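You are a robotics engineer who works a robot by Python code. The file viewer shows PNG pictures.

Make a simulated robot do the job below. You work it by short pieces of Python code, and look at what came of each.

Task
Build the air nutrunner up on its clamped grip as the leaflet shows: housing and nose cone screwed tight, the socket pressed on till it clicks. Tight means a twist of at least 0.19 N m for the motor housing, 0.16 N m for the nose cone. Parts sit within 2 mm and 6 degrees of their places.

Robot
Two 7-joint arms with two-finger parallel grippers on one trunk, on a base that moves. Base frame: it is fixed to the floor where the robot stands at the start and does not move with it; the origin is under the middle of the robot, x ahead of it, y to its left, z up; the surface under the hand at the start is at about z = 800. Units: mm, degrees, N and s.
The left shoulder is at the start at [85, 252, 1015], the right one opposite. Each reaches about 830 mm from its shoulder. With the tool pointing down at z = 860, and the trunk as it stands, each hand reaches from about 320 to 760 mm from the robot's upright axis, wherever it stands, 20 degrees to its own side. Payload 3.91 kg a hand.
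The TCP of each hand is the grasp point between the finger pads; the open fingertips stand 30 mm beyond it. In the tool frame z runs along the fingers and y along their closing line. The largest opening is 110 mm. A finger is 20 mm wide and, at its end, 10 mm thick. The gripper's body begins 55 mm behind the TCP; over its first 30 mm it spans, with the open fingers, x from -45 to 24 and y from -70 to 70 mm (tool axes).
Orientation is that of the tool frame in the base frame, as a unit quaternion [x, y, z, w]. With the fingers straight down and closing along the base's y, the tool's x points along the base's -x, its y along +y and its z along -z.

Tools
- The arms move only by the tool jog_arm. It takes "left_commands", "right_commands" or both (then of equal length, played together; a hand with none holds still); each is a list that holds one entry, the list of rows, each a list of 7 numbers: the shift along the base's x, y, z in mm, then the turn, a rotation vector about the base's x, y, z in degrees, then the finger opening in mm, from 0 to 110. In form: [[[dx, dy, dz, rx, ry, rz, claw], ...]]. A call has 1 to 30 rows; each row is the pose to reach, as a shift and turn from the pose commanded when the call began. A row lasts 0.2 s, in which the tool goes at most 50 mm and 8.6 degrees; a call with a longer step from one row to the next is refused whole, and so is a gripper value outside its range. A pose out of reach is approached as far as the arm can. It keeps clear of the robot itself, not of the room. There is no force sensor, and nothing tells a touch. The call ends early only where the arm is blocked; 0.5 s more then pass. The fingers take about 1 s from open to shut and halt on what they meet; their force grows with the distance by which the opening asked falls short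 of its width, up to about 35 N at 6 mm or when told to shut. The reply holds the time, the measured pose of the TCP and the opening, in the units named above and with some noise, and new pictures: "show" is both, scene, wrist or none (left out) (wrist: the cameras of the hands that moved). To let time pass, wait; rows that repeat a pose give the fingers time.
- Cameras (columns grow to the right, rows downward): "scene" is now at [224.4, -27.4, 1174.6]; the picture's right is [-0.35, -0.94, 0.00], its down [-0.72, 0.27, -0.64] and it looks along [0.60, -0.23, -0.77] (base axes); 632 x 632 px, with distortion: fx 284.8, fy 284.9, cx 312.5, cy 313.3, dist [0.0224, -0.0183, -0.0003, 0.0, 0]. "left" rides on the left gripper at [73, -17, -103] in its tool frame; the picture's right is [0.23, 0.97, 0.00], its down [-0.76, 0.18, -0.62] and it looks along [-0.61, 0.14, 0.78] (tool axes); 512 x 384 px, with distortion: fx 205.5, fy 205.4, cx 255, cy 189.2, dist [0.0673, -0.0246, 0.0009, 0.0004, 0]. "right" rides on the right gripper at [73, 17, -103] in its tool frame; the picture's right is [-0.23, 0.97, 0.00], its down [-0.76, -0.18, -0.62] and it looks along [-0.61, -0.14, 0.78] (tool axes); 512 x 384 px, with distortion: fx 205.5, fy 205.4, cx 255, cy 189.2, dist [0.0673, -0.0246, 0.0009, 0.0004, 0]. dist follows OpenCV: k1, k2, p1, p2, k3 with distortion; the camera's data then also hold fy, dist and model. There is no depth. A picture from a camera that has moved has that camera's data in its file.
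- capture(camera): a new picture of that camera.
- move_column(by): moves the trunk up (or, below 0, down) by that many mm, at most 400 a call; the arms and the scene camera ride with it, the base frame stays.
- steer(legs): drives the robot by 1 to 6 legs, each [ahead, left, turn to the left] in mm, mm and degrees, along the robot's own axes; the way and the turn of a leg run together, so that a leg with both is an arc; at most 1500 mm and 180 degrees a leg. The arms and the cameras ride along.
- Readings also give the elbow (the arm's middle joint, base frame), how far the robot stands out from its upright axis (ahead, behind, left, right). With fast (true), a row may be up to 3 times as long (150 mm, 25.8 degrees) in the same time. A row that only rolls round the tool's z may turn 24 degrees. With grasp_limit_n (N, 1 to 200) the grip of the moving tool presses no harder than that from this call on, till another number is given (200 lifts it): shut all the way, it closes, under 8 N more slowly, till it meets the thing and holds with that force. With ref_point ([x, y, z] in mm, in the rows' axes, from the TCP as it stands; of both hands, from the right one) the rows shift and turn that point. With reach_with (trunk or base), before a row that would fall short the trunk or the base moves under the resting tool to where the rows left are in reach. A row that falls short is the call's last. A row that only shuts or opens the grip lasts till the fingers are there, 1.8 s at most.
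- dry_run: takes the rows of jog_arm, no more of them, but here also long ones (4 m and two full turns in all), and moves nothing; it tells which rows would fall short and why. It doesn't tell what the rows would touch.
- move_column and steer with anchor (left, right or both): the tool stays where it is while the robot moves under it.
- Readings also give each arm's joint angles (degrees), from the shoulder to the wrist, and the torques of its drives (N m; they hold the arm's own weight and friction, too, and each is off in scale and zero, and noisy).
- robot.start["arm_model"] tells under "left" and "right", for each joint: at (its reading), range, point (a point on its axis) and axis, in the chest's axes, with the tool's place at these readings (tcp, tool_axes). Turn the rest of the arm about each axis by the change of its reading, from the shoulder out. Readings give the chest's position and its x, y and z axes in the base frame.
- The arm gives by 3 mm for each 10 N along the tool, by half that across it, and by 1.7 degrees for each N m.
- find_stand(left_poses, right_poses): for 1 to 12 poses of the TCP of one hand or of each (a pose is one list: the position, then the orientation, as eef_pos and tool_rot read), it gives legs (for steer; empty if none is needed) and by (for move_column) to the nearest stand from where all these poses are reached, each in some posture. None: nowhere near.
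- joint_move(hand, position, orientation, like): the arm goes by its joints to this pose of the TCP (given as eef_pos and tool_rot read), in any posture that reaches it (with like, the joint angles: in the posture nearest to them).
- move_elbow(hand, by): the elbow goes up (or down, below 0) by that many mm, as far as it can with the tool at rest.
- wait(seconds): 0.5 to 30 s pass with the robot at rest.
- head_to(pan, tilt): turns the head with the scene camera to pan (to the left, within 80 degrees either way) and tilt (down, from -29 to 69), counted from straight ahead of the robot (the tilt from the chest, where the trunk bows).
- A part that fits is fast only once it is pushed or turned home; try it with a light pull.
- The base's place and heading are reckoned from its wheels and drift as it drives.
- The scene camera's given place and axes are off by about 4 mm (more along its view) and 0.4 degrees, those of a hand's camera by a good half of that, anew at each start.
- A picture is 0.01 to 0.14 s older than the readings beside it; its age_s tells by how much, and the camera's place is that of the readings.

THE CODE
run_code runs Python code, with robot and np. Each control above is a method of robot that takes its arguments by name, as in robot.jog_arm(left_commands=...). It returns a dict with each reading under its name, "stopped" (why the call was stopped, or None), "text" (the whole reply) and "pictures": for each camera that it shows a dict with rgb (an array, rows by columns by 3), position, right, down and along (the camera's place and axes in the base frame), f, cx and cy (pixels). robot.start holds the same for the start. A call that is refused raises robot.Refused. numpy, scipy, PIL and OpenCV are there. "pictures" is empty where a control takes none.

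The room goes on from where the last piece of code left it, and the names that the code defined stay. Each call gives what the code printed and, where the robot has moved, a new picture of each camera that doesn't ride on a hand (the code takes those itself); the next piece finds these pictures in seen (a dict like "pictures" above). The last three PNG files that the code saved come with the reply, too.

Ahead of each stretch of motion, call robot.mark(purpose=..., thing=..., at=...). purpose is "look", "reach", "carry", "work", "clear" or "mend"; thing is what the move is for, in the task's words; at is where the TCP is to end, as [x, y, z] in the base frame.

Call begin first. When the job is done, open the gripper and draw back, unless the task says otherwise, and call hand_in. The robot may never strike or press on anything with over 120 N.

Request:
begin()

```text
The code runs in /workdir/runs/start0.
time: 0.0
left_eef_pos: [472.2, 357.4, 1121.8]
left_tool_rot: [0.0, 1.0, 0.0, -0.001]
left_opening: 110.1
left_joint angles: [11.9, 133.7, 44.4, 88.7, 130.2, -101.6, 28.4]
left_joint torques: [11.12, 6.69, 6.63, -3.85, -0.01, 0.18, 0.13]
left_elbow: [201.9, 477.7, 1231.7]
right_eef_pos: [416.8, -114.9, 1133.0]
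right_tool_rot: [-0.001, 1.0, 0.0, 0.0]
right_opening: 110.0
right_joint angles: [155.0, 27.2, -72.7, 96.1, -57.0, 115.2, -99.3]
right_joint torques: [14.48, 0.72, 6.04, -3.87, 0.03, 0.26, -0.02]
right_elbow: [344.9, -377.3, 1179.1]
trunk travel left (down, up): [-275.0, 239.0]
robot x, y, heading: [-3.2, 0.6, 0.3]
stands out: [522.0, 319.0, 558.0, 451.0]
chest position: [67.5, -0.0, 1027.0]
chest axes: [[0.82, 0.0, -0.5723], [0.0, 1.0, 0.0], [0.5723, 0.0, 0.82]]
head pan, tilt: [-20.6, 50.3]
at 0 s; pictures: scene
```

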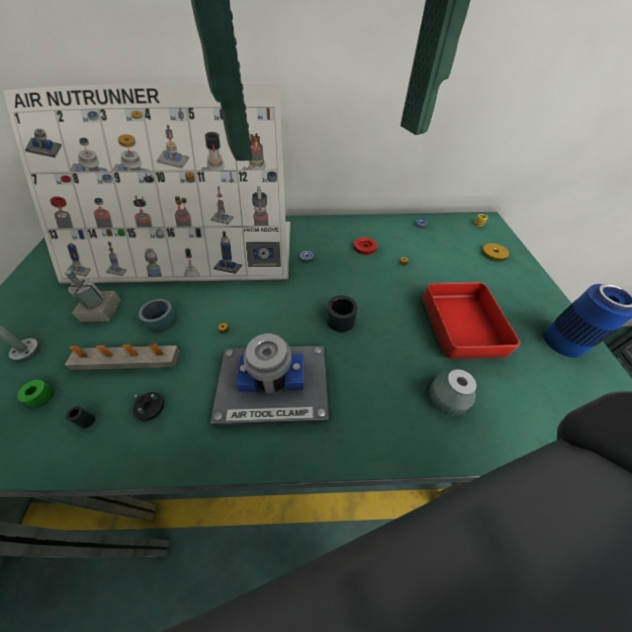

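```python
import numpy as np, cv2, os, json
from PIL import Image
print(os.getcwd())
s=robot.start
for k,v in s.items():
    if k not in('pictures','text'): print(k, v)
print([m for m in dir(robot) if not m.startswith('_')])
for c in ['scene','left','right']:
    r=robot.capture(camera=c)
    p=r['pictures'][c]
    print(c,{k:v for k,v in p.items() if k!='rgb'})
    Image.fromarray(p['rgb']).save(f'{c}0.png')
```

```text
/workdir/runs/start0
stopped None
time 0.0
left_eef_pos [472.2, 357.4, 1121.8]
left_tool_rot [0.0, 1.0, 0.0, -0.001]
left_opening 110.1
left_joint angles [11.9, 133.7, 44.4, 88.7, 130.2, -101.6, 28.4]
left_joint torques [11.12, 6.69, 6.63, -3.85, -0.01, 0.18, 0.13]
left_elbow [201.9, 477.7, 1231.7]
right_eef_pos [416.8, -114.9, 1133.0]
right_tool_rot [-0.001, 1.0, 0.0, 0.0]
right_opening 110.0
right_joint angles [155.0, 27.2, -72.7, 96.1, -57.0, 115.2, -99.3]
right_joint torques [14.48, 0.72, 6.04, -3.87, 0.03, 0.26, -0.02]
right_elbow [344.9, -377.3, 1179.1]
trunk travel left (down, up) [-275.0, 239.0]
robot x, y, heading [-3.2, 0.6, 0.3]
stands out [522.0, 319.0, 558.0, 451.0]
chest position [67.5, -0.0, 1027.0]
chest axes [[0.82, 0.0, -0.5723], [0.0, 1.0, 0.0], [0.5723, 0.0, 0.82]]
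head pan, tilt [-20.6, 50.3]
arm_model {'left': {'at': [11.95, 133.68, 44.35, 88.71, 130.16, -101.56, 28.44], 'range': [[-66.0, 170.0], [-23.0, 147.0], [-147.0, 147.0], [2.0, 144.0], [-164.0, 164.0], [-115.0, 115.0], [-172.0, 172.0]], 'point': [[20.0, 182.0, 0.0], [20.0, 252.0, 0.0], [5.7, 324.2, 67.5], [-9.7, 478.2, 244.1], [43.7, 454.4, 328.6], [167.3, 356.9, 466.0], [198.8, 356.9, 420.9]], 'axis': [[0.0, -1.0, 0.0], [0.9783, 0.0, 0.207], [0.143, -0.7232, -0.6757], [0.791, 0.4939, -0.3612], [-0.5915, 0.4664, -0.6577], [-0.3906, -0.8794, -0.2722], [-0.5725, 0.0005, 0.8199]], 'slides': [False, False, False, False, False, False, False], 'tcp': [276.1, 356.9, 310.2], 'tool_axes': [[-0.8199, -0.0001, -0.5725], [0.0002, 1.0, -0.0004], [0.5725, -0.0005, -0.8199]]}, 'right': {'at': [154.97, 27.23, -72.72, 96.14, -56.96, 115.16, -99.26], 'range': [[-66.0, 170.0], [-23.0, 147.0], [-147.0, 147.0], [2.0, 144.0], [-164.0, 164.0], [-115.0, 115.0], [-172.0, 172.0]], 'point': [[20.0, -182.0, 0.0], [20.0, -252.0, 0.0], [57.6, -297.7, 80.4], [142.7, -378.8, 283.8], [141.5, -301.9, 352.0], [115.6, -115.3, 442.3], [147.0, -115.3, 397.2]], 'axis': [[0.0, -1.0, 0.0], [0.9061, 0.0, -0.4231], [0.3763, -0.4575, 0.8057], [-0.9227, -0.2641, 0.2809], [-0.124, 0.8932, 0.4323], [-0.8091, 0.1612, -0.5651], [0.5726, 0.0002, -0.8198]], 'slides': [False, False, False, False, False, False, False], 'tcp': [224.3, -115.3, 286.5], 'tool_axes': [[-0.8198, 0.0002, -0.5726], [0.0, 1.0, 0.0003], [0.5726, 0.0002, -0.8198]]}}
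['Refused', 'start']
scene {'position': array([ 224.4,  -27.4, 1174.6]), 'right': array([-0.3525, -0.9358,  0.    ]), 'down': array([-0.7197,  0.2711, -0.6392]), 'along': array([ 0.5982, -0.2253, -0.769 ]), 'f': 284.8, 'cx': 312.5, 'cy': 313.3, 'fy': 284.9, 'dist': array([ 0.0224, -0.0183, -0.0003,  0.    ,  0.    ]), 'model': 'radial', 'age_s': 0.026}
left {'position': array([ 398.7,  337.9, 1226.1]), 'right': array([-2.274e-01,  9.738e-01, -3.000e-04]), 'down': array([0.7613, 0.1779, 0.6234]), 'along': array([ 0.6072,  0.1416, -0.7819]), 'f': 205.5, 'cx': 255.0, 'cy': 189.2, 'fy': 205.4, 'dist': array([ 0.0673, -0.0246,  0.0009,  0.0004,  0.    ]), 'model': 'radial', 'age_s': 0.027}
right {'position': array([ 343.7,  -97.9, 1234.3]), 'right': array([2.274e-01, 9.738e-01, 4.000e-04]), 'down': array([ 0.7616, -0.1781,  0.623 ]), 'along': array([ 0.6068, -0.1413, -0.7822]), 'f': 205.5, 'cx': 255.0, 'cy': 189.2, 'fy': 205.4, 'dist': array([ 0.0673, -0.0246,  0.0009,  0.0004,  0.    ]), 'model': 'radial', 'age_s': 0.024}
at 0 s; pictures: scene0.png, left0.png, right0.png
```

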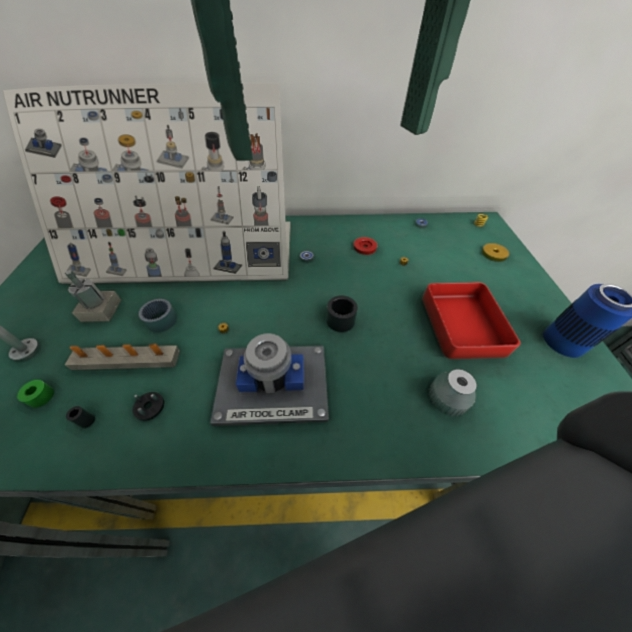

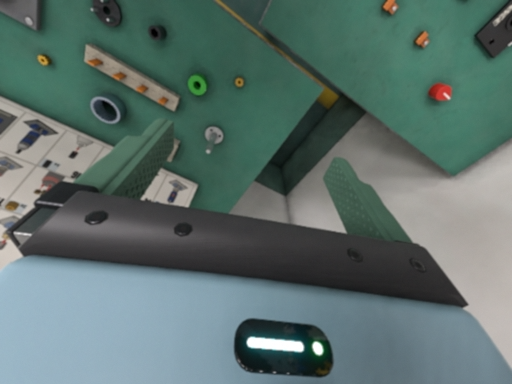

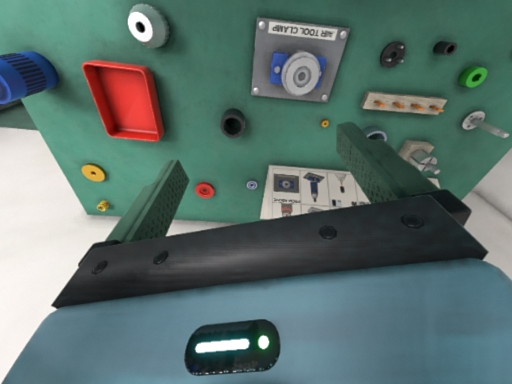

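```python
def cap(c,n=1):
    ims=[]
    for i in range(n):
        p=robot.capture(camera=c)['pictures'][c]
        ims.append(p['rgb'].astype(np.float32))
    p=dict(p); p['rgb']=np.clip(np.mean(ims,0)+0.5,0,255).astype(np.uint8); p['f32']=np.mean(ims,0)
    return p
def zoom(p,box,k,name):
    im=p['rgb'] if isinstance(p,dict) else p
    x0,y0,x1,y1=box
    o=cv2.resize(im[y0:y1,x0:x1],None,fx=k,fy=k,interpolation=cv2.INTER_CUBIC)
    Image.fromarray(o).save(name)
    return o
S0=cap('scene',8)
zoom(S0,(0,80,300,290),5,'z1.png')
zoom(S0,(0,260,320,450),4,'z2.png')
zoom(S0,(290,200,632,430),4,'z3.png')
```

```text
at 0 s; pictures: z1.png, z2.png, z3.png
```

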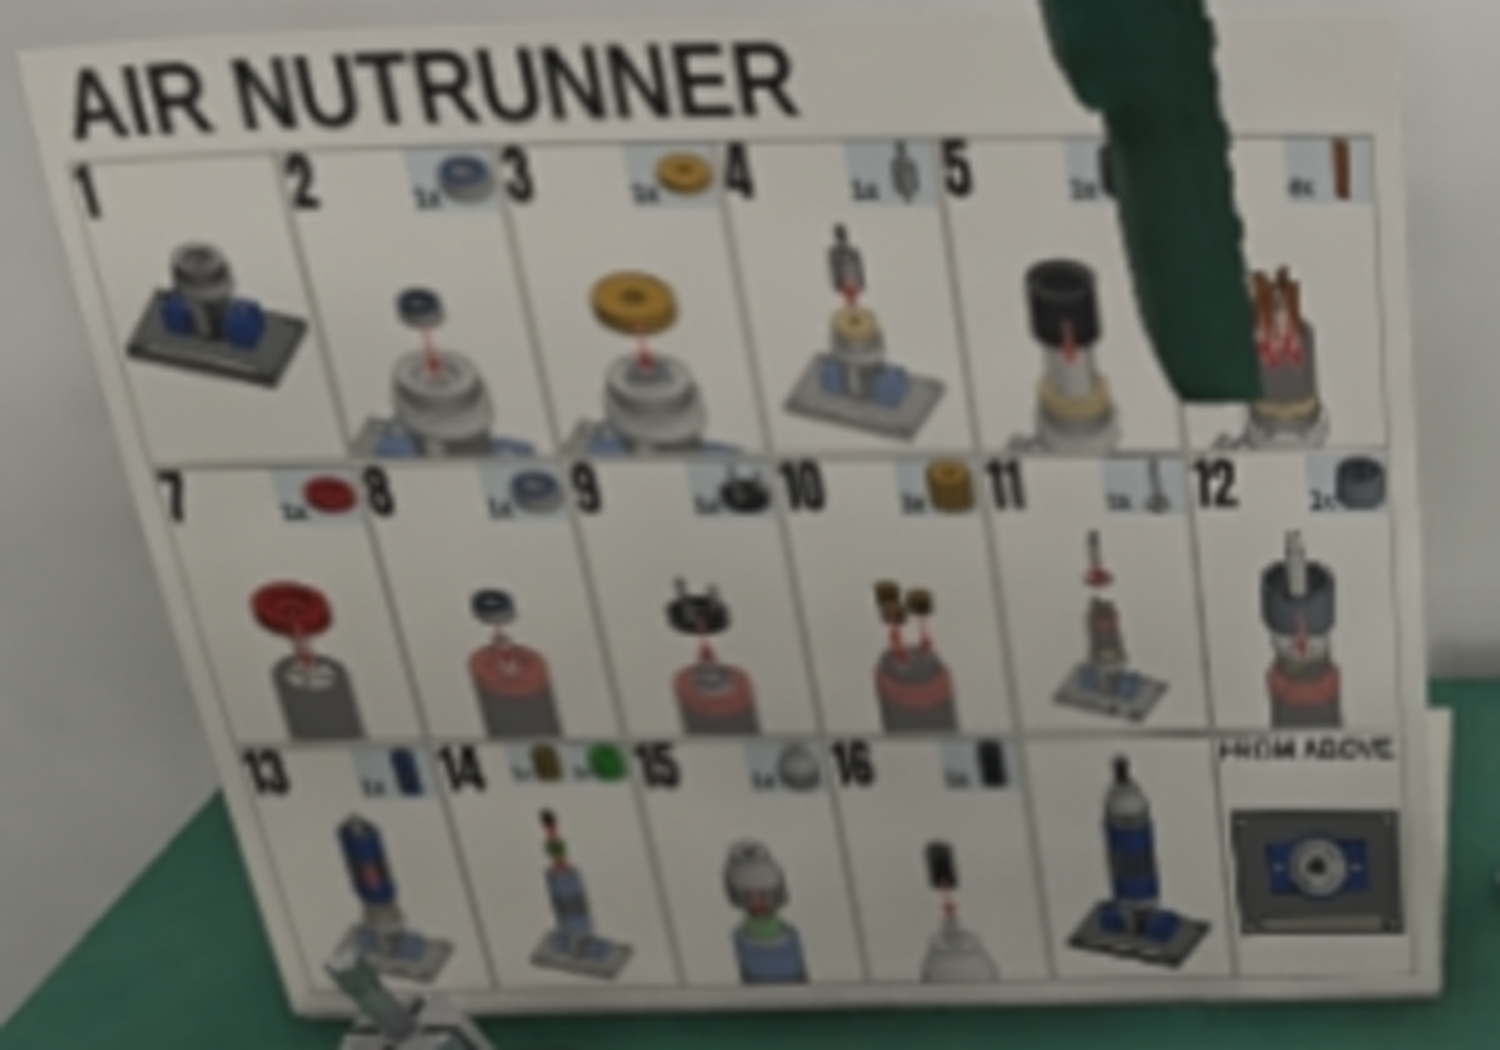

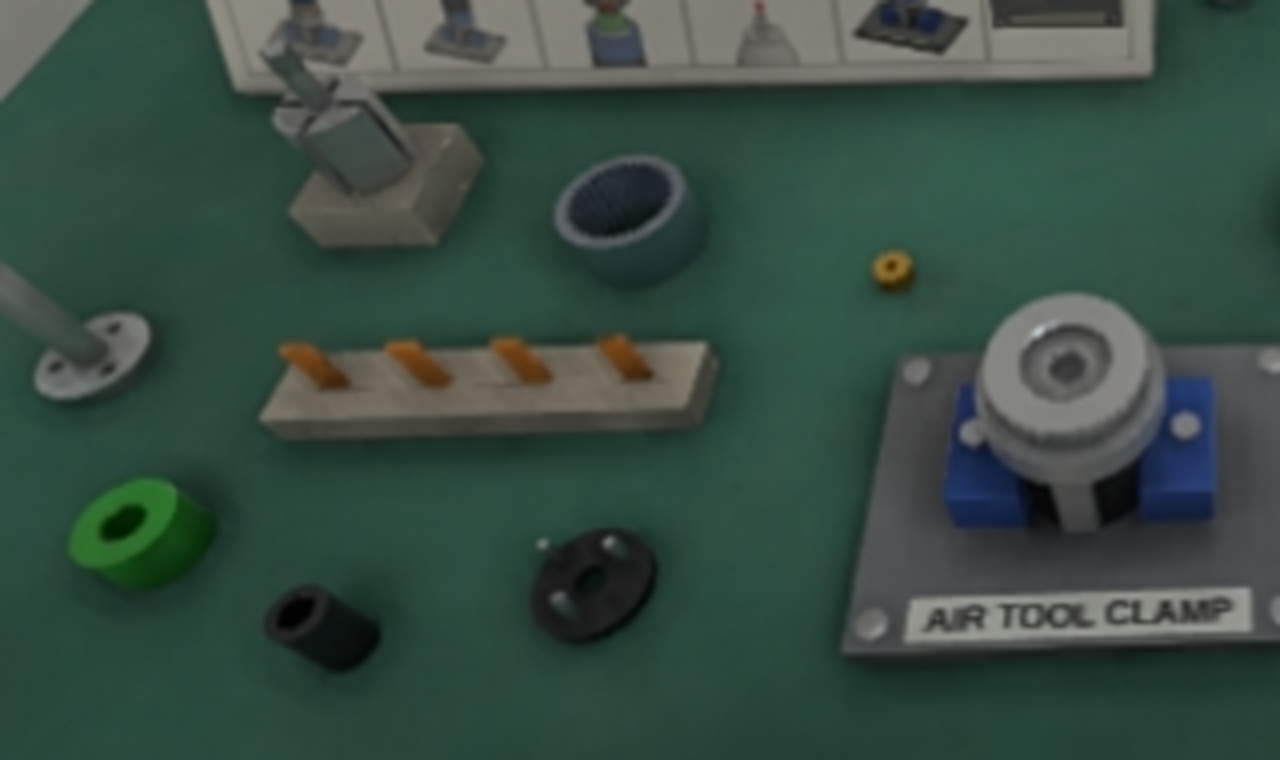

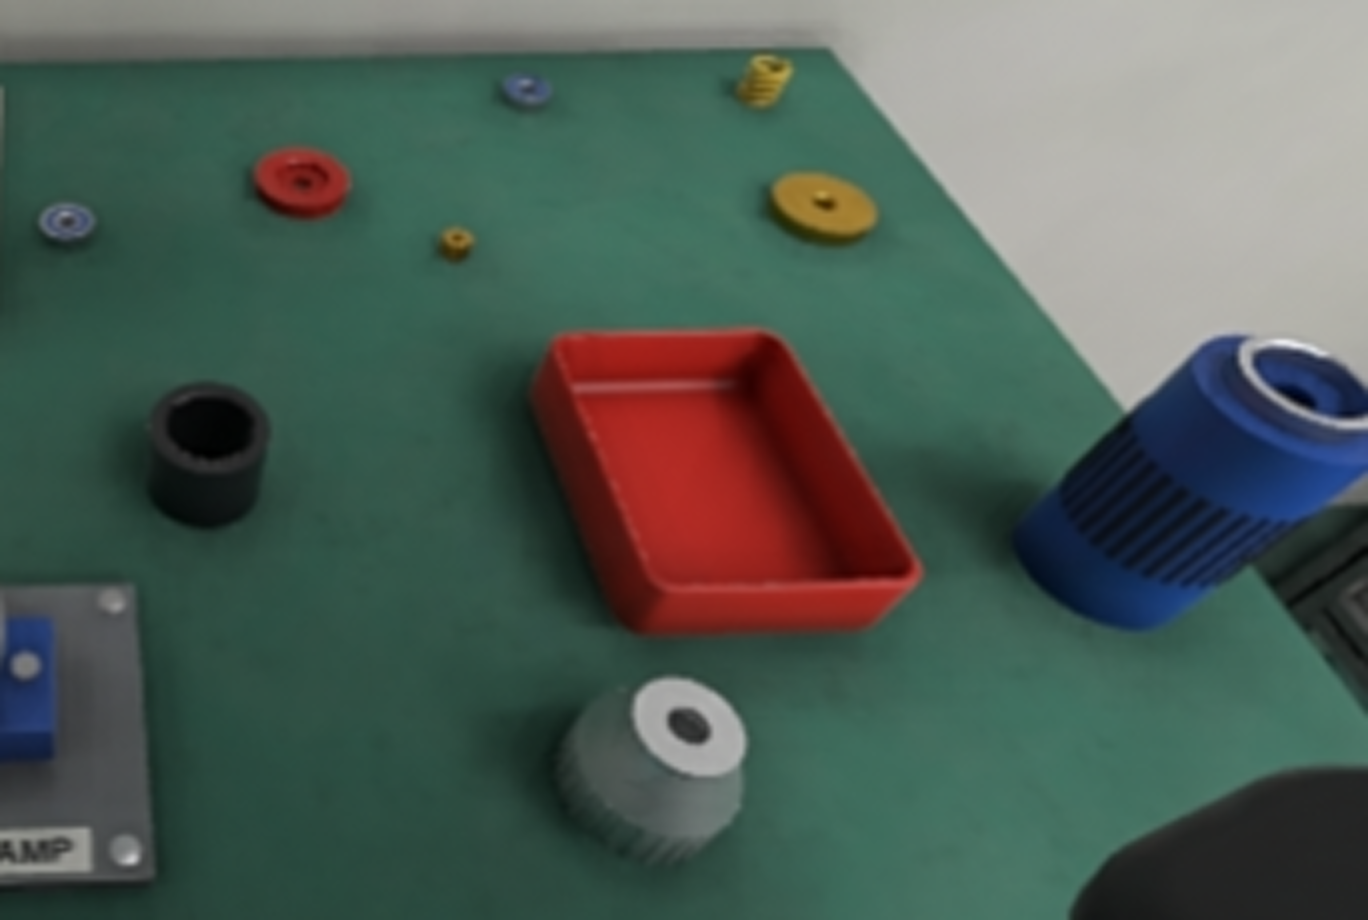

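```python
from scipy.spatial.transform import Rotation as Rot
from scipy.optimize import least_squares
np.set_printoptions(precision=2,suppress=True,linewidth=160)
def camR(p):
    M=np.array([p['right'],p['down'],p['along']],float)
    u,_,vt=np.linalg.svd(M); return u@vt
def Kmat(p): return np.array([[p['f'],0,p['cx']],[0,p['fy'],p['cy']],[0,0,1.]])
def proj(p,X):
    X=np.asarray(X,float); sh=X.shape[:-1]; X=X.reshape(-1,3)
    c=(X-p['position'])@camR(p).T
    x=c[:,0]/c[:,2]; y=c[:,1]/c[:,2]; k1,k2,p1,p2,k3=p['dist']
    r2=x*x+y*y; d=1+k1*r2+k2*r2*r2+k3*r2**3
    xd=x*d+2*p1*x*y+p2*(r2+2*x*x); yd=y*d+p1*(r2+2*y*y)+2*p2*x*y
    return np.stack([p['f']*xd+p['cx'],p['fy']*yd+p['cy']],-1).reshape(sh+(2,))
def ray(p,uv):
    uv=np.asarray(uv,float).reshape(-1,1,2)
    n=cv2.undistortPointsIter(uv,Kmat(p),np.array(p['dist'],float),None,None,(3,50,1e-9)).reshape(-1,2)
    d=np.c_[n,np.ones(len(n))]@camR(p)
    return d/np.linalg.norm(d,axis=1,keepdims=True)
def onz(p,uv,z):
    d=ray(p,uv); t=(z-p['position'][2])/d[:,2]
    o=p['position']+d*t[:,None]
    return o[0] if len(o)==1 else o
def tri(obs):
    A=np.zeros((3,3));b=np.zeros(3)
    for p,uv in obs:
        d=ray(p,uv)[0];M=np.eye(3)-np.outer(d,d);A+=M;b+=M@p['position']
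    X=np.linalg.solve(A,b)
    return X,[proj(p,X)-uv for p,uv in obs]
L0=cap('left',8);R0=cap('right',8)
zoom(R0,(0,0,260,240),5,'z1.png')
zoom(R0,(240,0,512,240),5,'z2.png')
zoom(L0,(0,0,270,240),5,'z3.png')
for n,o in dict(pl1=[(S0,(223,327)),(R0,(325,123.5)),(L0,(44,60))],brg1=[(S0,(306.5,255)),(R0,(252,185))],red=[(S0,(365.3,244.5)),(R0,(204,190.5))],brass=[(S0,(496,250.5)),(R0,(93,173))],green=[(S0,(30.5,390)),(R0,(478,77)),(L0,(197,85))],grip=[(S0,(266.5,351)),(R0,(301,76))],nose=[(S0,(462,381)),(R0,(140,27))]).items():
    print(n,*tri(o))
```

```text
pl1 [532.48   7.79 811.45] [array([ 0.86, -1.21]), array([ 0.49, -1.23]), array([0.68, 0.66])]
brg1 [ 663.88 -180.23  801.66] [array([0.2 , 0.04]), array([0.15, 0.04])]
red [ 653.85 -310.63  800.28] [array([0.51, 0.03]), array([0.4 , 0.08])]
brass [ 539.08 -552.79  800.96] [array([ 0.26, -0.03]), array([0.24, 0.02])]
green [506.06 258.54 824.39] [array([ 1.21, -1.24]), array([ 0.83, -1.27]), array([0.28, 0.38])]
grip [423.84 -42.01 869.74] [array([0.79, 0.13]), array([0.62, 0.16])]
nose [ 313.57 -265.23  837.99] [array([0.1 , 0.01]), array([0.09, 0.04])]
at 0 s; pictures: z1.png, z2.png, z3.png
```

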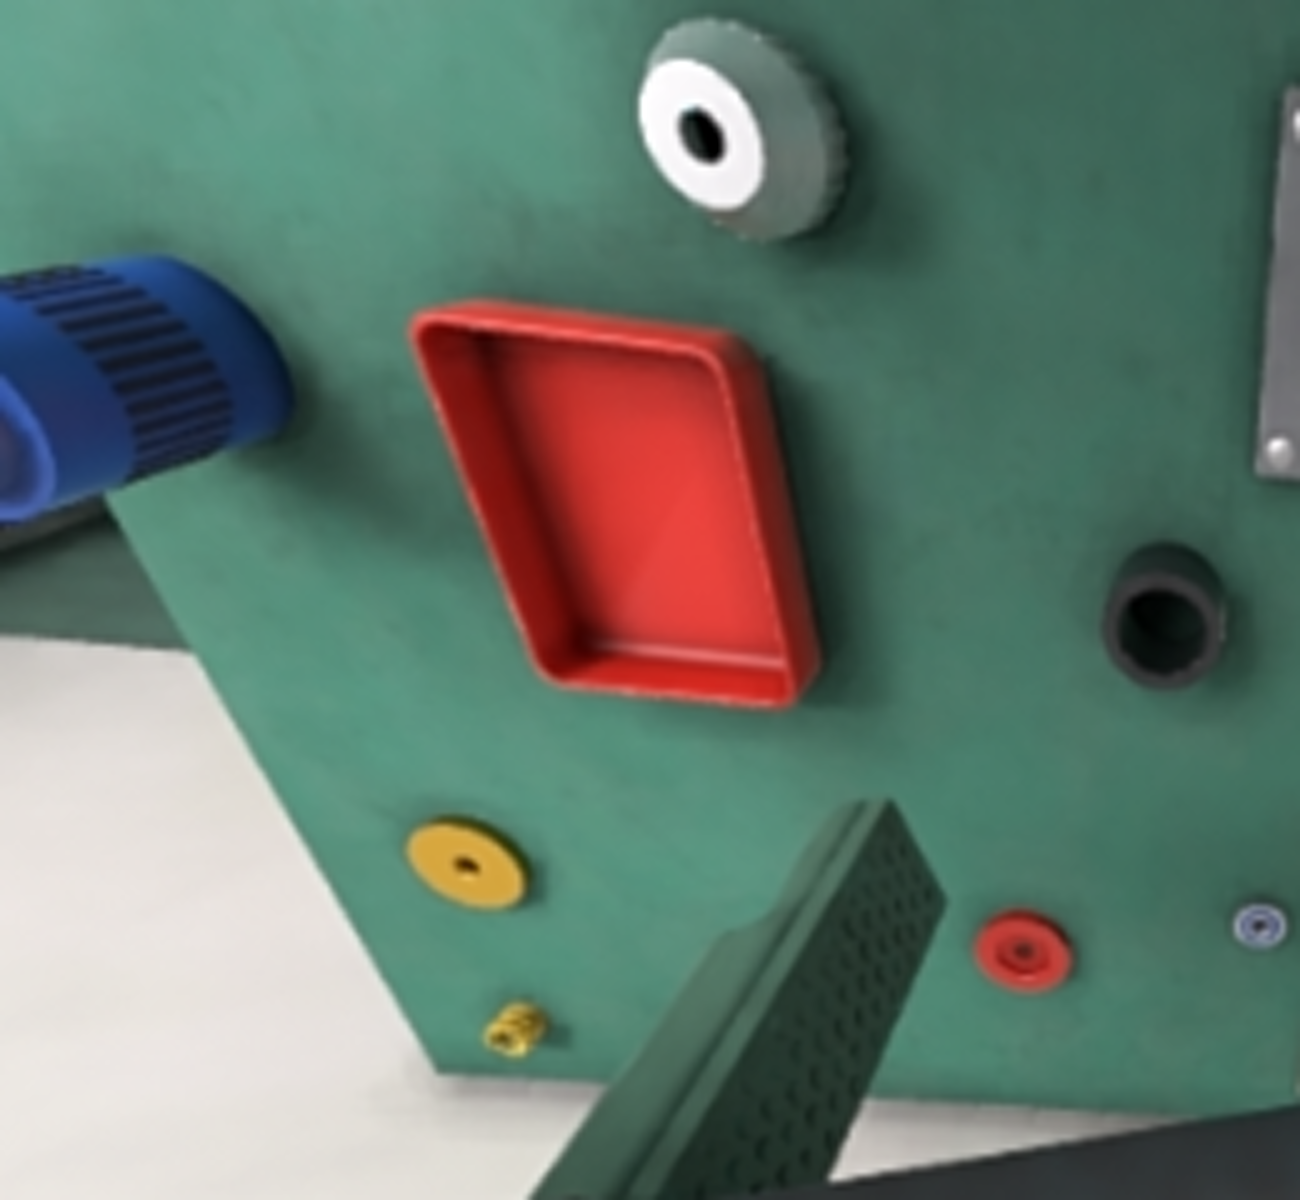

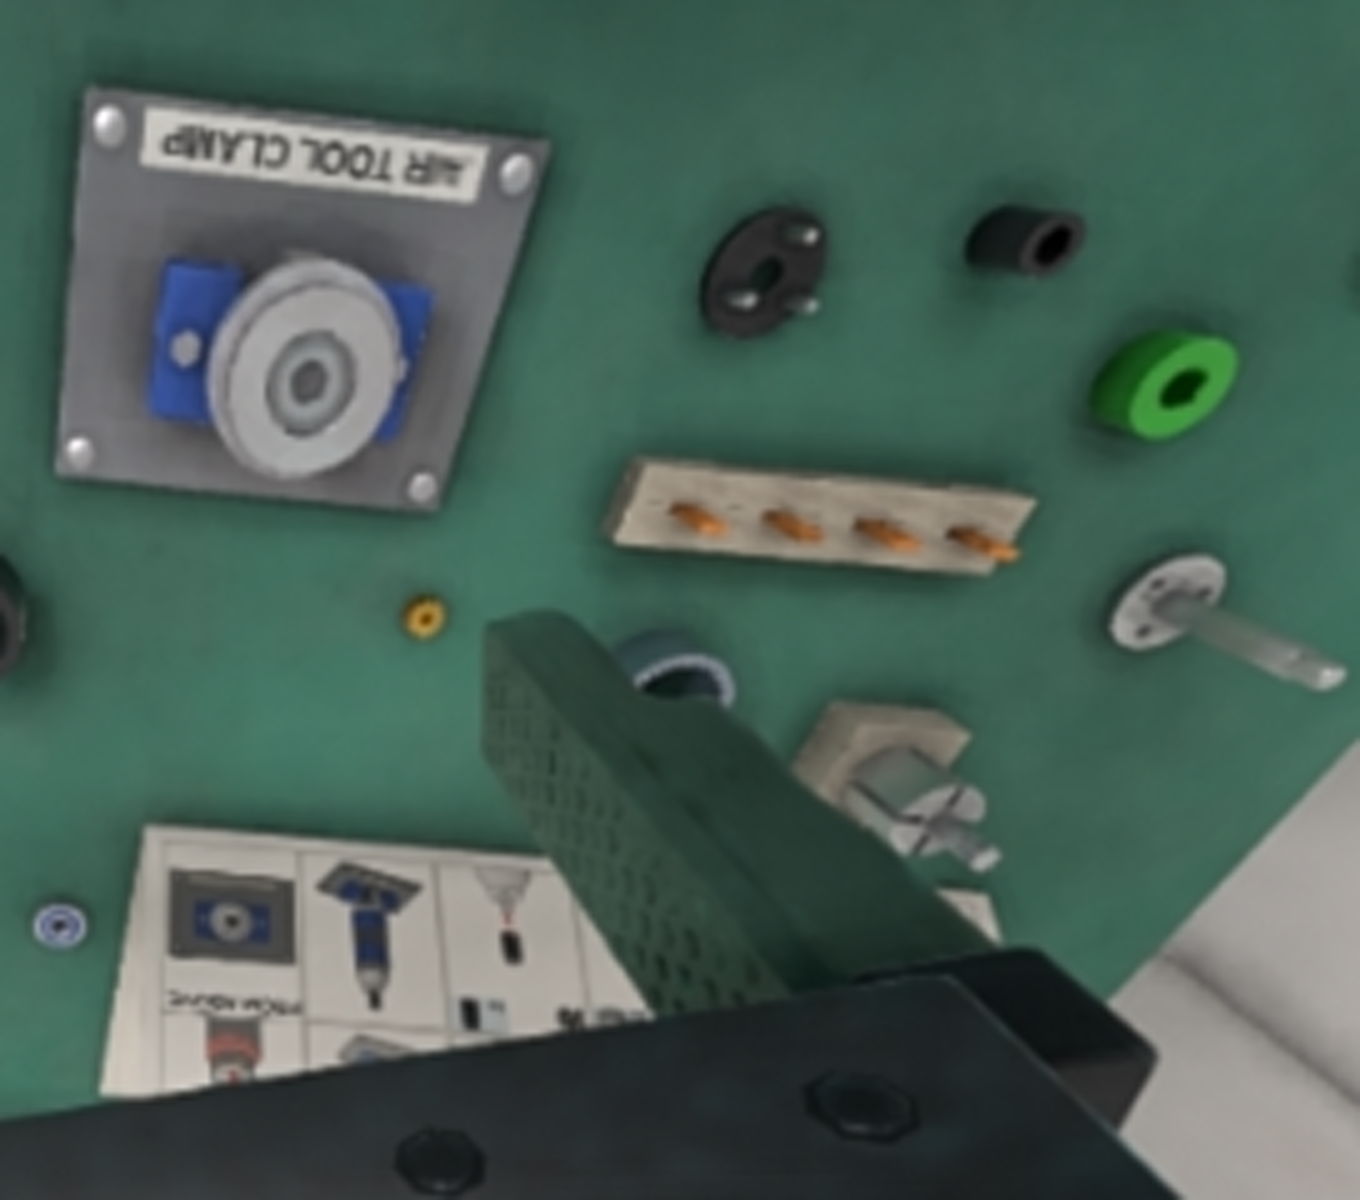

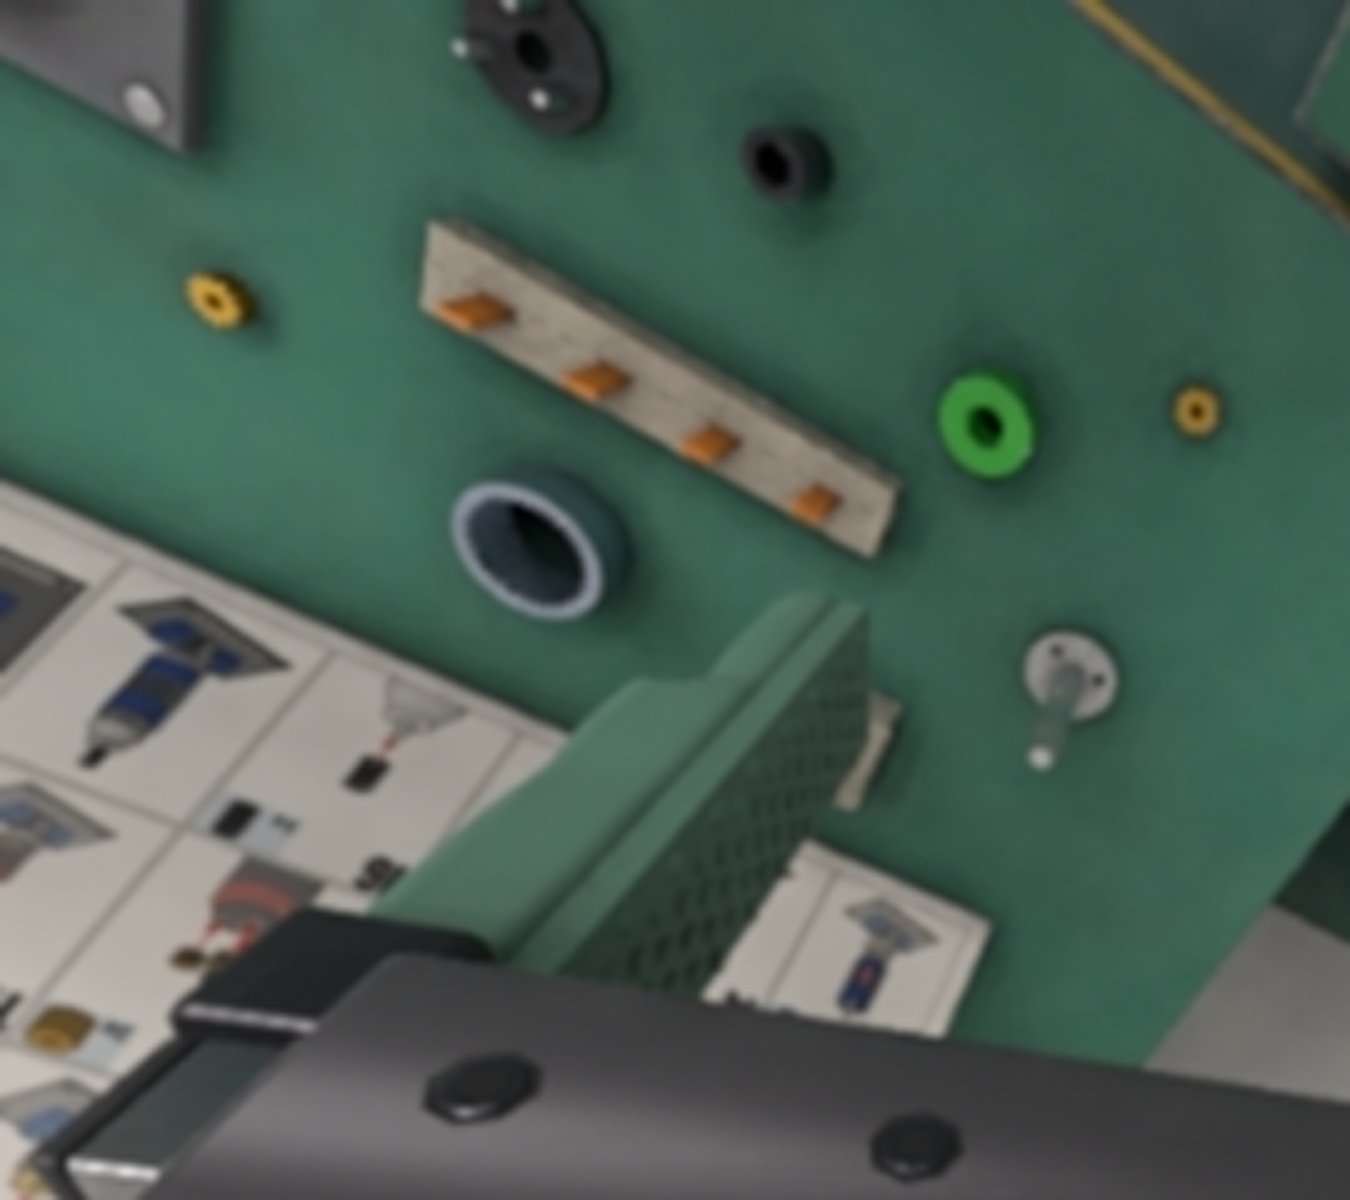

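```python
def ortho(p,z,xr,yr,s,grid=50,name=None):
    # picture: up = +x, right = -y ; s px per mm
    xs=np.arange(xr[1],xr[0],-1/s); ys=np.arange(yr[1],yr[0],-1/s)
    X,Y=np.meshgrid(xs,ys,indexing='ij')
    P=np.stack([X,Y,np.full_like(X,z)],-1)
    uv=proj(p,P).astype(np.float32)
    c=(P-p['position'])@camR(p).T
    bad=(c[...,2]<=0)|(np.hypot(c[...,0],c[...,1])>1.9*c[...,2])
    uv[bad]=-10
    o=cv2.remap(p['rgb'],uv[...,0],uv[...,1],cv2.INTER_CUBIC)
    if grid:
        ov=o.copy()
        for x in np.arange(np.ceil(xr[0]/grid)*grid,xr[1],grid):
            r=int(round((xr[1]-x)*s)); cv2.line(ov,(0,r),(o.shape[1],r),(255,255,0),1); cv2.putText(o,'%g'%x,(2,r-2),0,0.4,(255,255,0));cv2.putText(ov,'%g'%x,(2,r-2),0,0.4,(255,255,0))
        for y in np.arange(np.ceil(yr[0]/grid)*grid,yr[1],grid):
            r=int(round((yr[1]-y)*s)); cv2.line(ov,(r,0),(r,o.shape[0]),(255,255,0),1); cv2.putText(o,'%g'%y,(r+2,12),0,0.4,(255,255,0));cv2.putText(ov,'%g'%y,(r+2,12),0,0.4,(255,255,0))
        o=cv2.addWeighted(o,0.7,ov,0.3,0)
    if name: Image.fromarray(o).save(name)
    return o
ortho(S0,800,(50,950),(-750,500),1.2,name='z1.png');
ortho(R0,800,(50,950),(-750,500),1.2,name='z2.png');
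ortho(L0,800,(50,950),(-350,900),1.2,name='z3.png');
```

```text
at 0 s; pictures: z1.png, z2.png, z3.png
```

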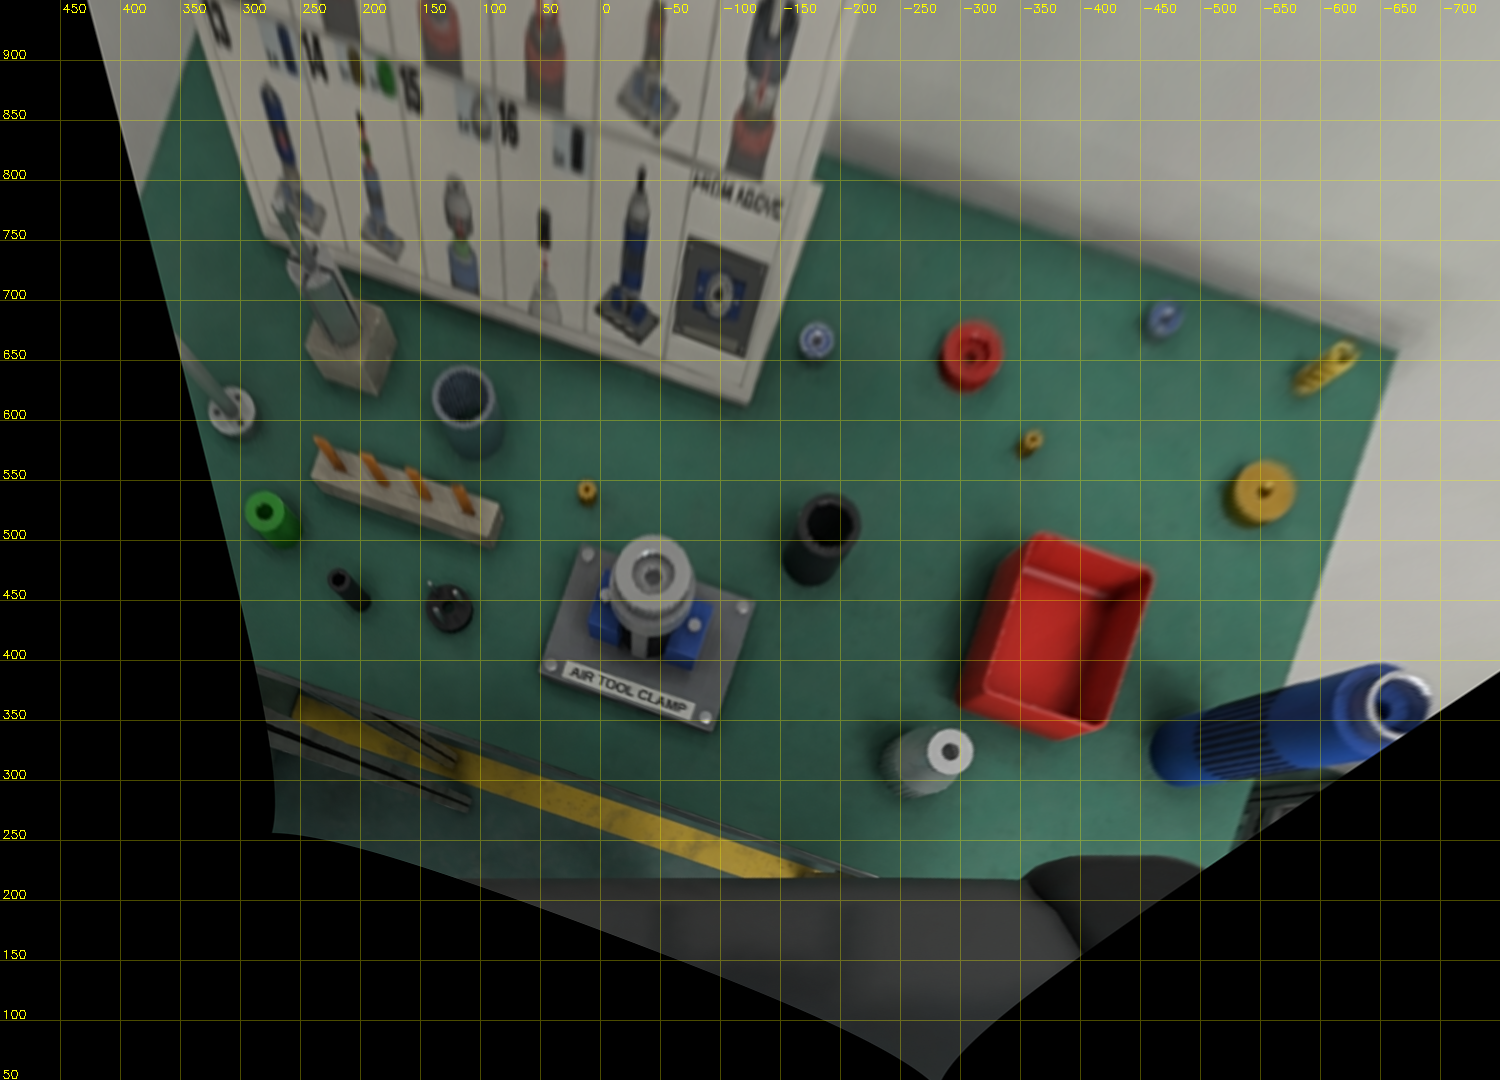

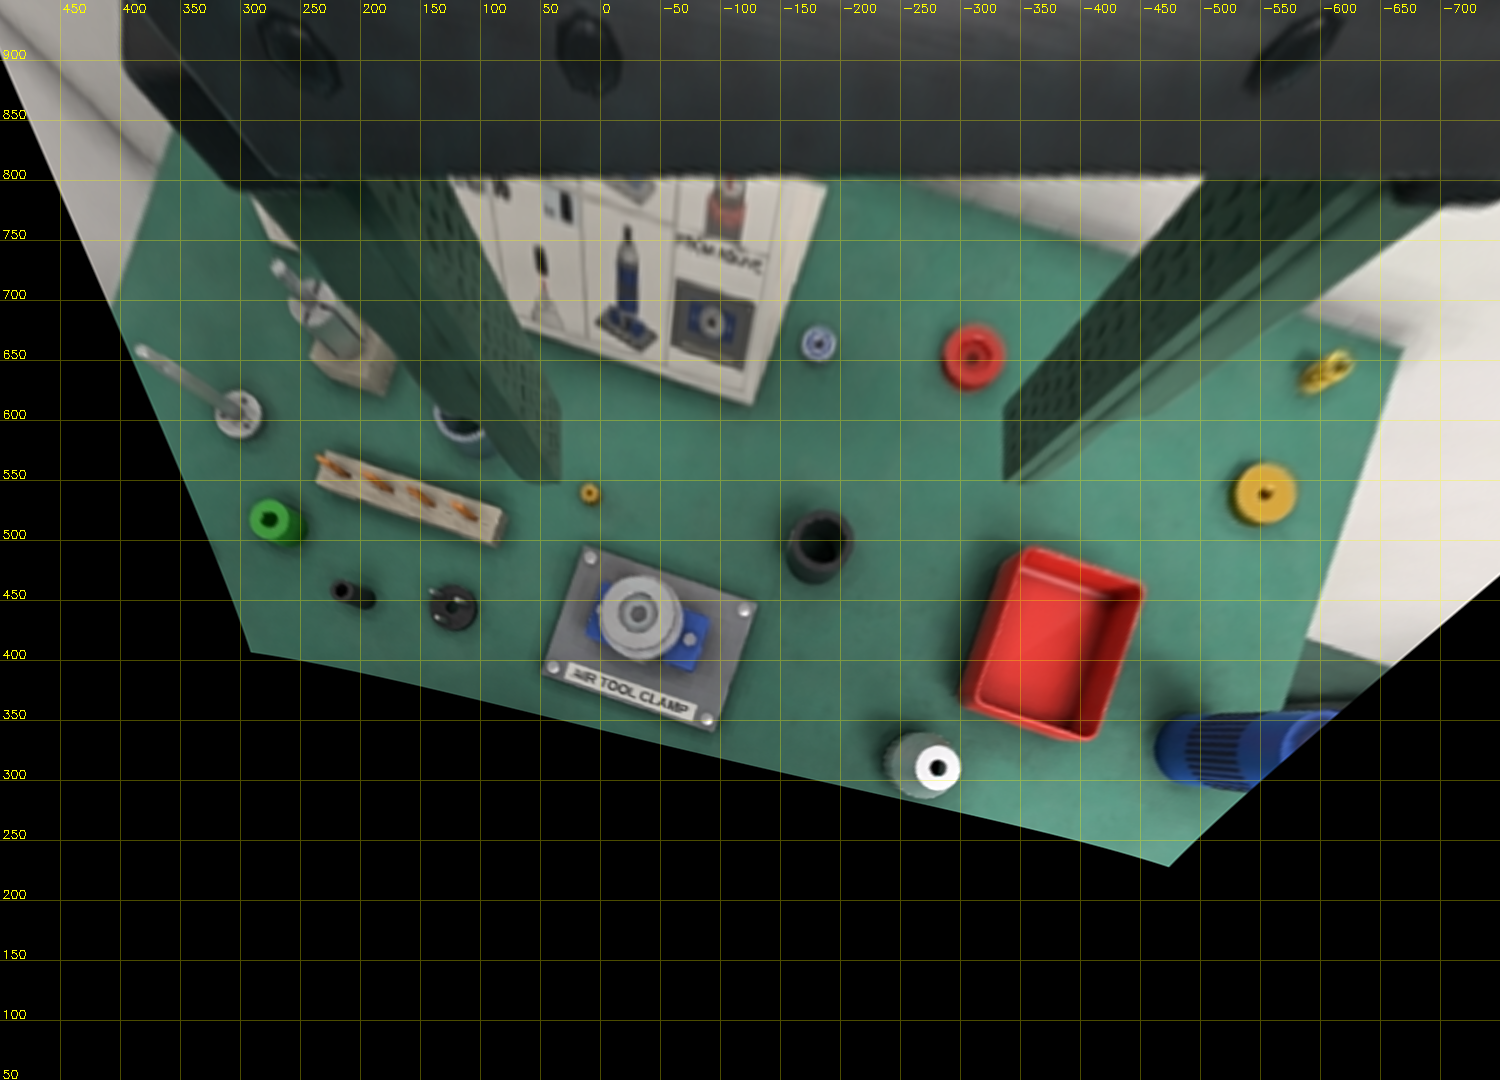

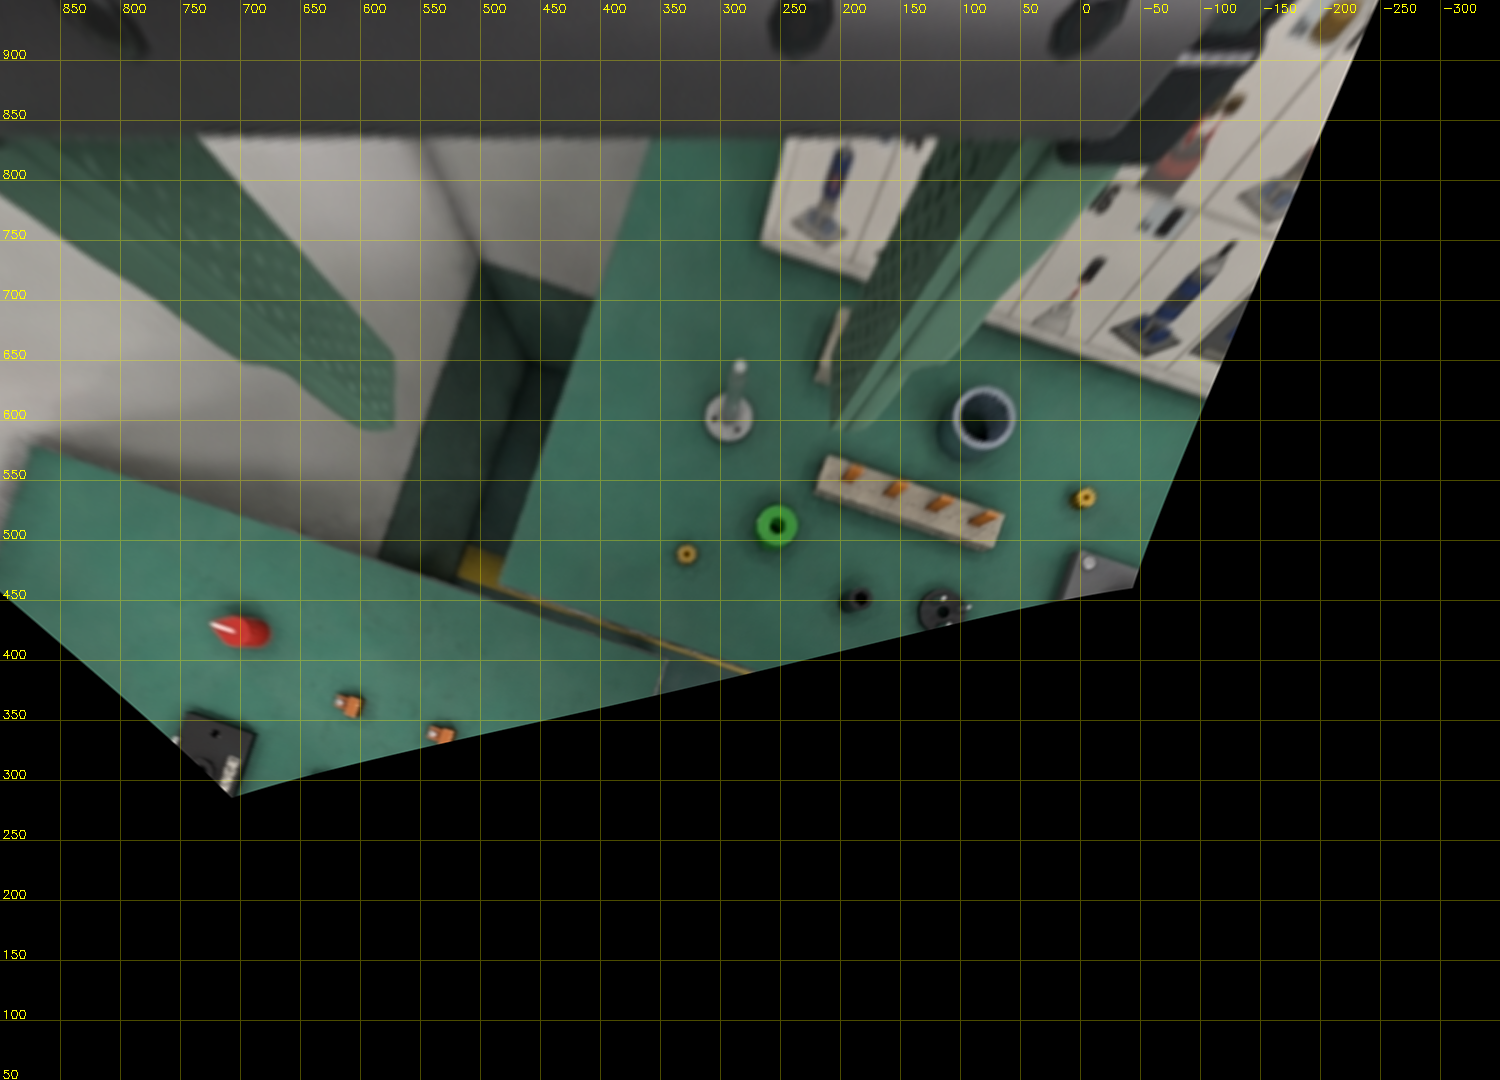

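```python
r=robot.capture(camera='right')
print(r.keys()); print(r['text'])
for i in range(6):
    r=robot.capture(camera='right');p=r['pictures']['right']
    print(p['position'],p['along'].tolist(),r.get('right_eef_pos'),r.get('right_tool_rot'))
down=[0,1,0,0]
for n,P in dict(brg1=(664,-180,832),brass=(539,-550,832),red=(652,-308,832),brg2=(682,-468,832),spring=(633,-590,840),hous=(325,-490,930),nose=(312,-262,840),ax=(424,-42,900),axtop=(424,-42,1130)).items():
    print(n,robot.find_stand(right_poses=[list(P)+down])['text'])
for n,P in dict(rotor=(655,205,880),pl=(535,8,832),pl3=(487,330,832),spindle=(603,298,900),ax=(424,-42,900),axtop=(424,-42,1130)).items():
    print(n,robot.find_stand(left_poses=[list(P)+down])['text'])
```

```text
dict_keys(['stopped', 'text', 'taken', 'pictures'])
taken
[ 343.7  -97.9 1234.3] [0.6068, -0.1413, -0.7822] None None
[ 343.7  -97.9 1234.3] [0.6068, -0.1413, -0.7822] None None
[ 343.7  -97.9 1234.3] [0.6068, -0.1413, -0.7822] None None
[ 343.7  -97.9 1234.3] [0.6068, -0.1413, -0.7822] None None
[ 343.7  -97.9 1234.3] [0.6068, -0.1413, -0.7822] None None
[ 343.7  -97.9 1234.3] [0.6068, -0.1413, -0.7822] None None
brg1 legs: [[75.0, 0.0, 0.0]]
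by: 0.0
brass legs: [[75.0, 0.0, 0.0]]
by: 0.0
red legs: [[75.0, 0.0, 0.0]]
by: 0.0
brg2 legs: [[150.0, 0.0, 0.0]]
by: 0.0
spring legs: [[75.0, -150.0, 0.0]]
by: 0.0
hous legs: []
by: 0.0
nose legs: []
by: 100.0
ax legs: []
by: 0.0
axtop legs: []
by: 0.0
rotor legs: [[75.0, 0.0, 0.0]]
by: 0.0
pl legs: []
by: 0.0
pl3 legs: []
by: 0.0
spindle legs: [[75.0, 0.0, 0.0]]
by: 0.0
ax legs: []
by: 100.0
axtop legs: []
by: 200.0
at 0 s; pictures: scene
```

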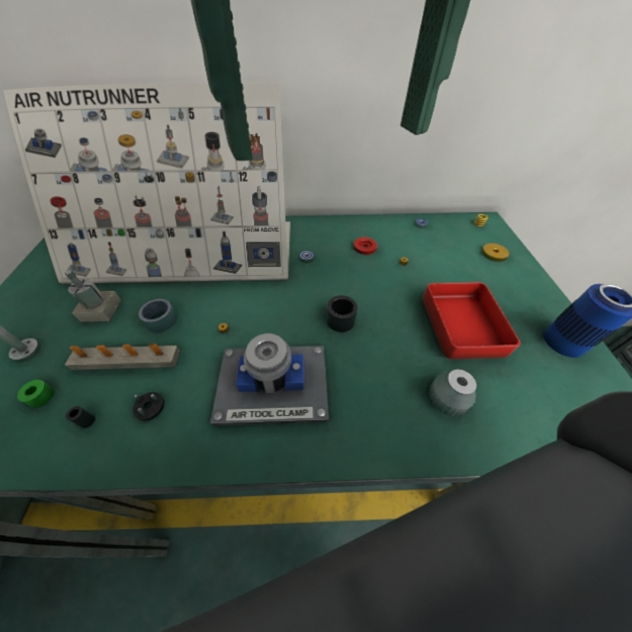

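```python
cur={'left':np.array(s['left_eef_pos']),'right':np.array(s['right_eef_pos'])}
def dry(h,P,yaw=0):
    d=np.array(P)-cur[h]
    r=robot.dry_run(**{h+'_commands':[[list(map(float,d))+[0,0,yaw,50]]]})
    return r['text']
for n,P in dict(brg1=(664,-180,832),brass=(539,-550,832),red=(652,-308,832),brg2=(682,-468,832),spring=(633,-590,840),hous=(325,-490,930),nose=(312,-262,840),ax=(424,-42,900),axtop=(424,-42,1130)).items():
    print(n,dry('right',P))
for n,P in dict(rotor=(655,205,880),pl=(535,8,832),pl3=(487,330,832),spindle=(603,298,900),ax=(424,-42,900),axtop=(424,-42,1130)).items():
    print(n,dry('left',P))
```

```text
brg1 every row is in reach
brass right hand would fall short: row 1 (row 1: joint 7 at its end (1 is at the shoulder); short by 7.0 mm and 0.0 degrees; another posture of the arm reaches the last pose; with reach_with the robot looks for a place from which the rows are in reach)
red every row is in reach
brg2 right hand would fall short: row 1 (row 1: joint 7 at its end (1 is at the shoulder); short by 42.0 mm and 0.0 degrees; another posture of the arm reaches the last pose; with reach_with the robot looks for a place from which the rows are in reach)
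spring right hand would fall short: row 1 (row 1: joint 7 at its end (1 is at the shoulder); short by 106.0 mm and 0.0 degrees; another posture of the arm reaches the last pose; with reach_with the robot looks for a place from which the rows are in reach)
hous every row is in reach
nose right hand would fall short: row 1 (row 1: joint 4 at its end (1 is at the shoulder); short by 62.0 mm and 0.0 degrees; the last pose is in reach with the trunk moved by 100.0 mm; with reach_with the robot looks for a place from which the rows are in reach)
ax every row is in reach
axtop every row is in reach
rotor left hand would fall short: row 1 (row 1: joint 2 at its end (1 is at the shoulder); short by 61.0 mm and 0.0 degrees; another posture of the arm reaches the last pose; with reach_with the robot looks for a place from which the rows are in reach)
pl left hand would fall short: row 1 (row 1: joint 2 at its end (1 is at the shoulder); short by 172.0 mm and 0.0 degrees; another posture of the arm reaches the last pose; with reach_with the robot looks for a place from which the rows are in reach)
pl3 every row is in reach
spindle every row is in reach
ax left hand would fall short: row 1 (row 1: joint 2 at its end (1 is at the shoulder); short by 184.0 mm and 0.0 degrees; the last pose is in reach with the trunk moved by 50.0 mm; with reach_with the robot looks for a place from which the rows are in reach)
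axtop left hand would fall short: row 1 (row 1: joint 2 at its end (1 is at the shoulder); short by 202.0 mm and 0.0 degrees; the last pose is in reach with the trunk moved by 150.0 mm; with reach_with the robot looks for a place from which the rows are in reach)
at 0 s; pictures: scene
```

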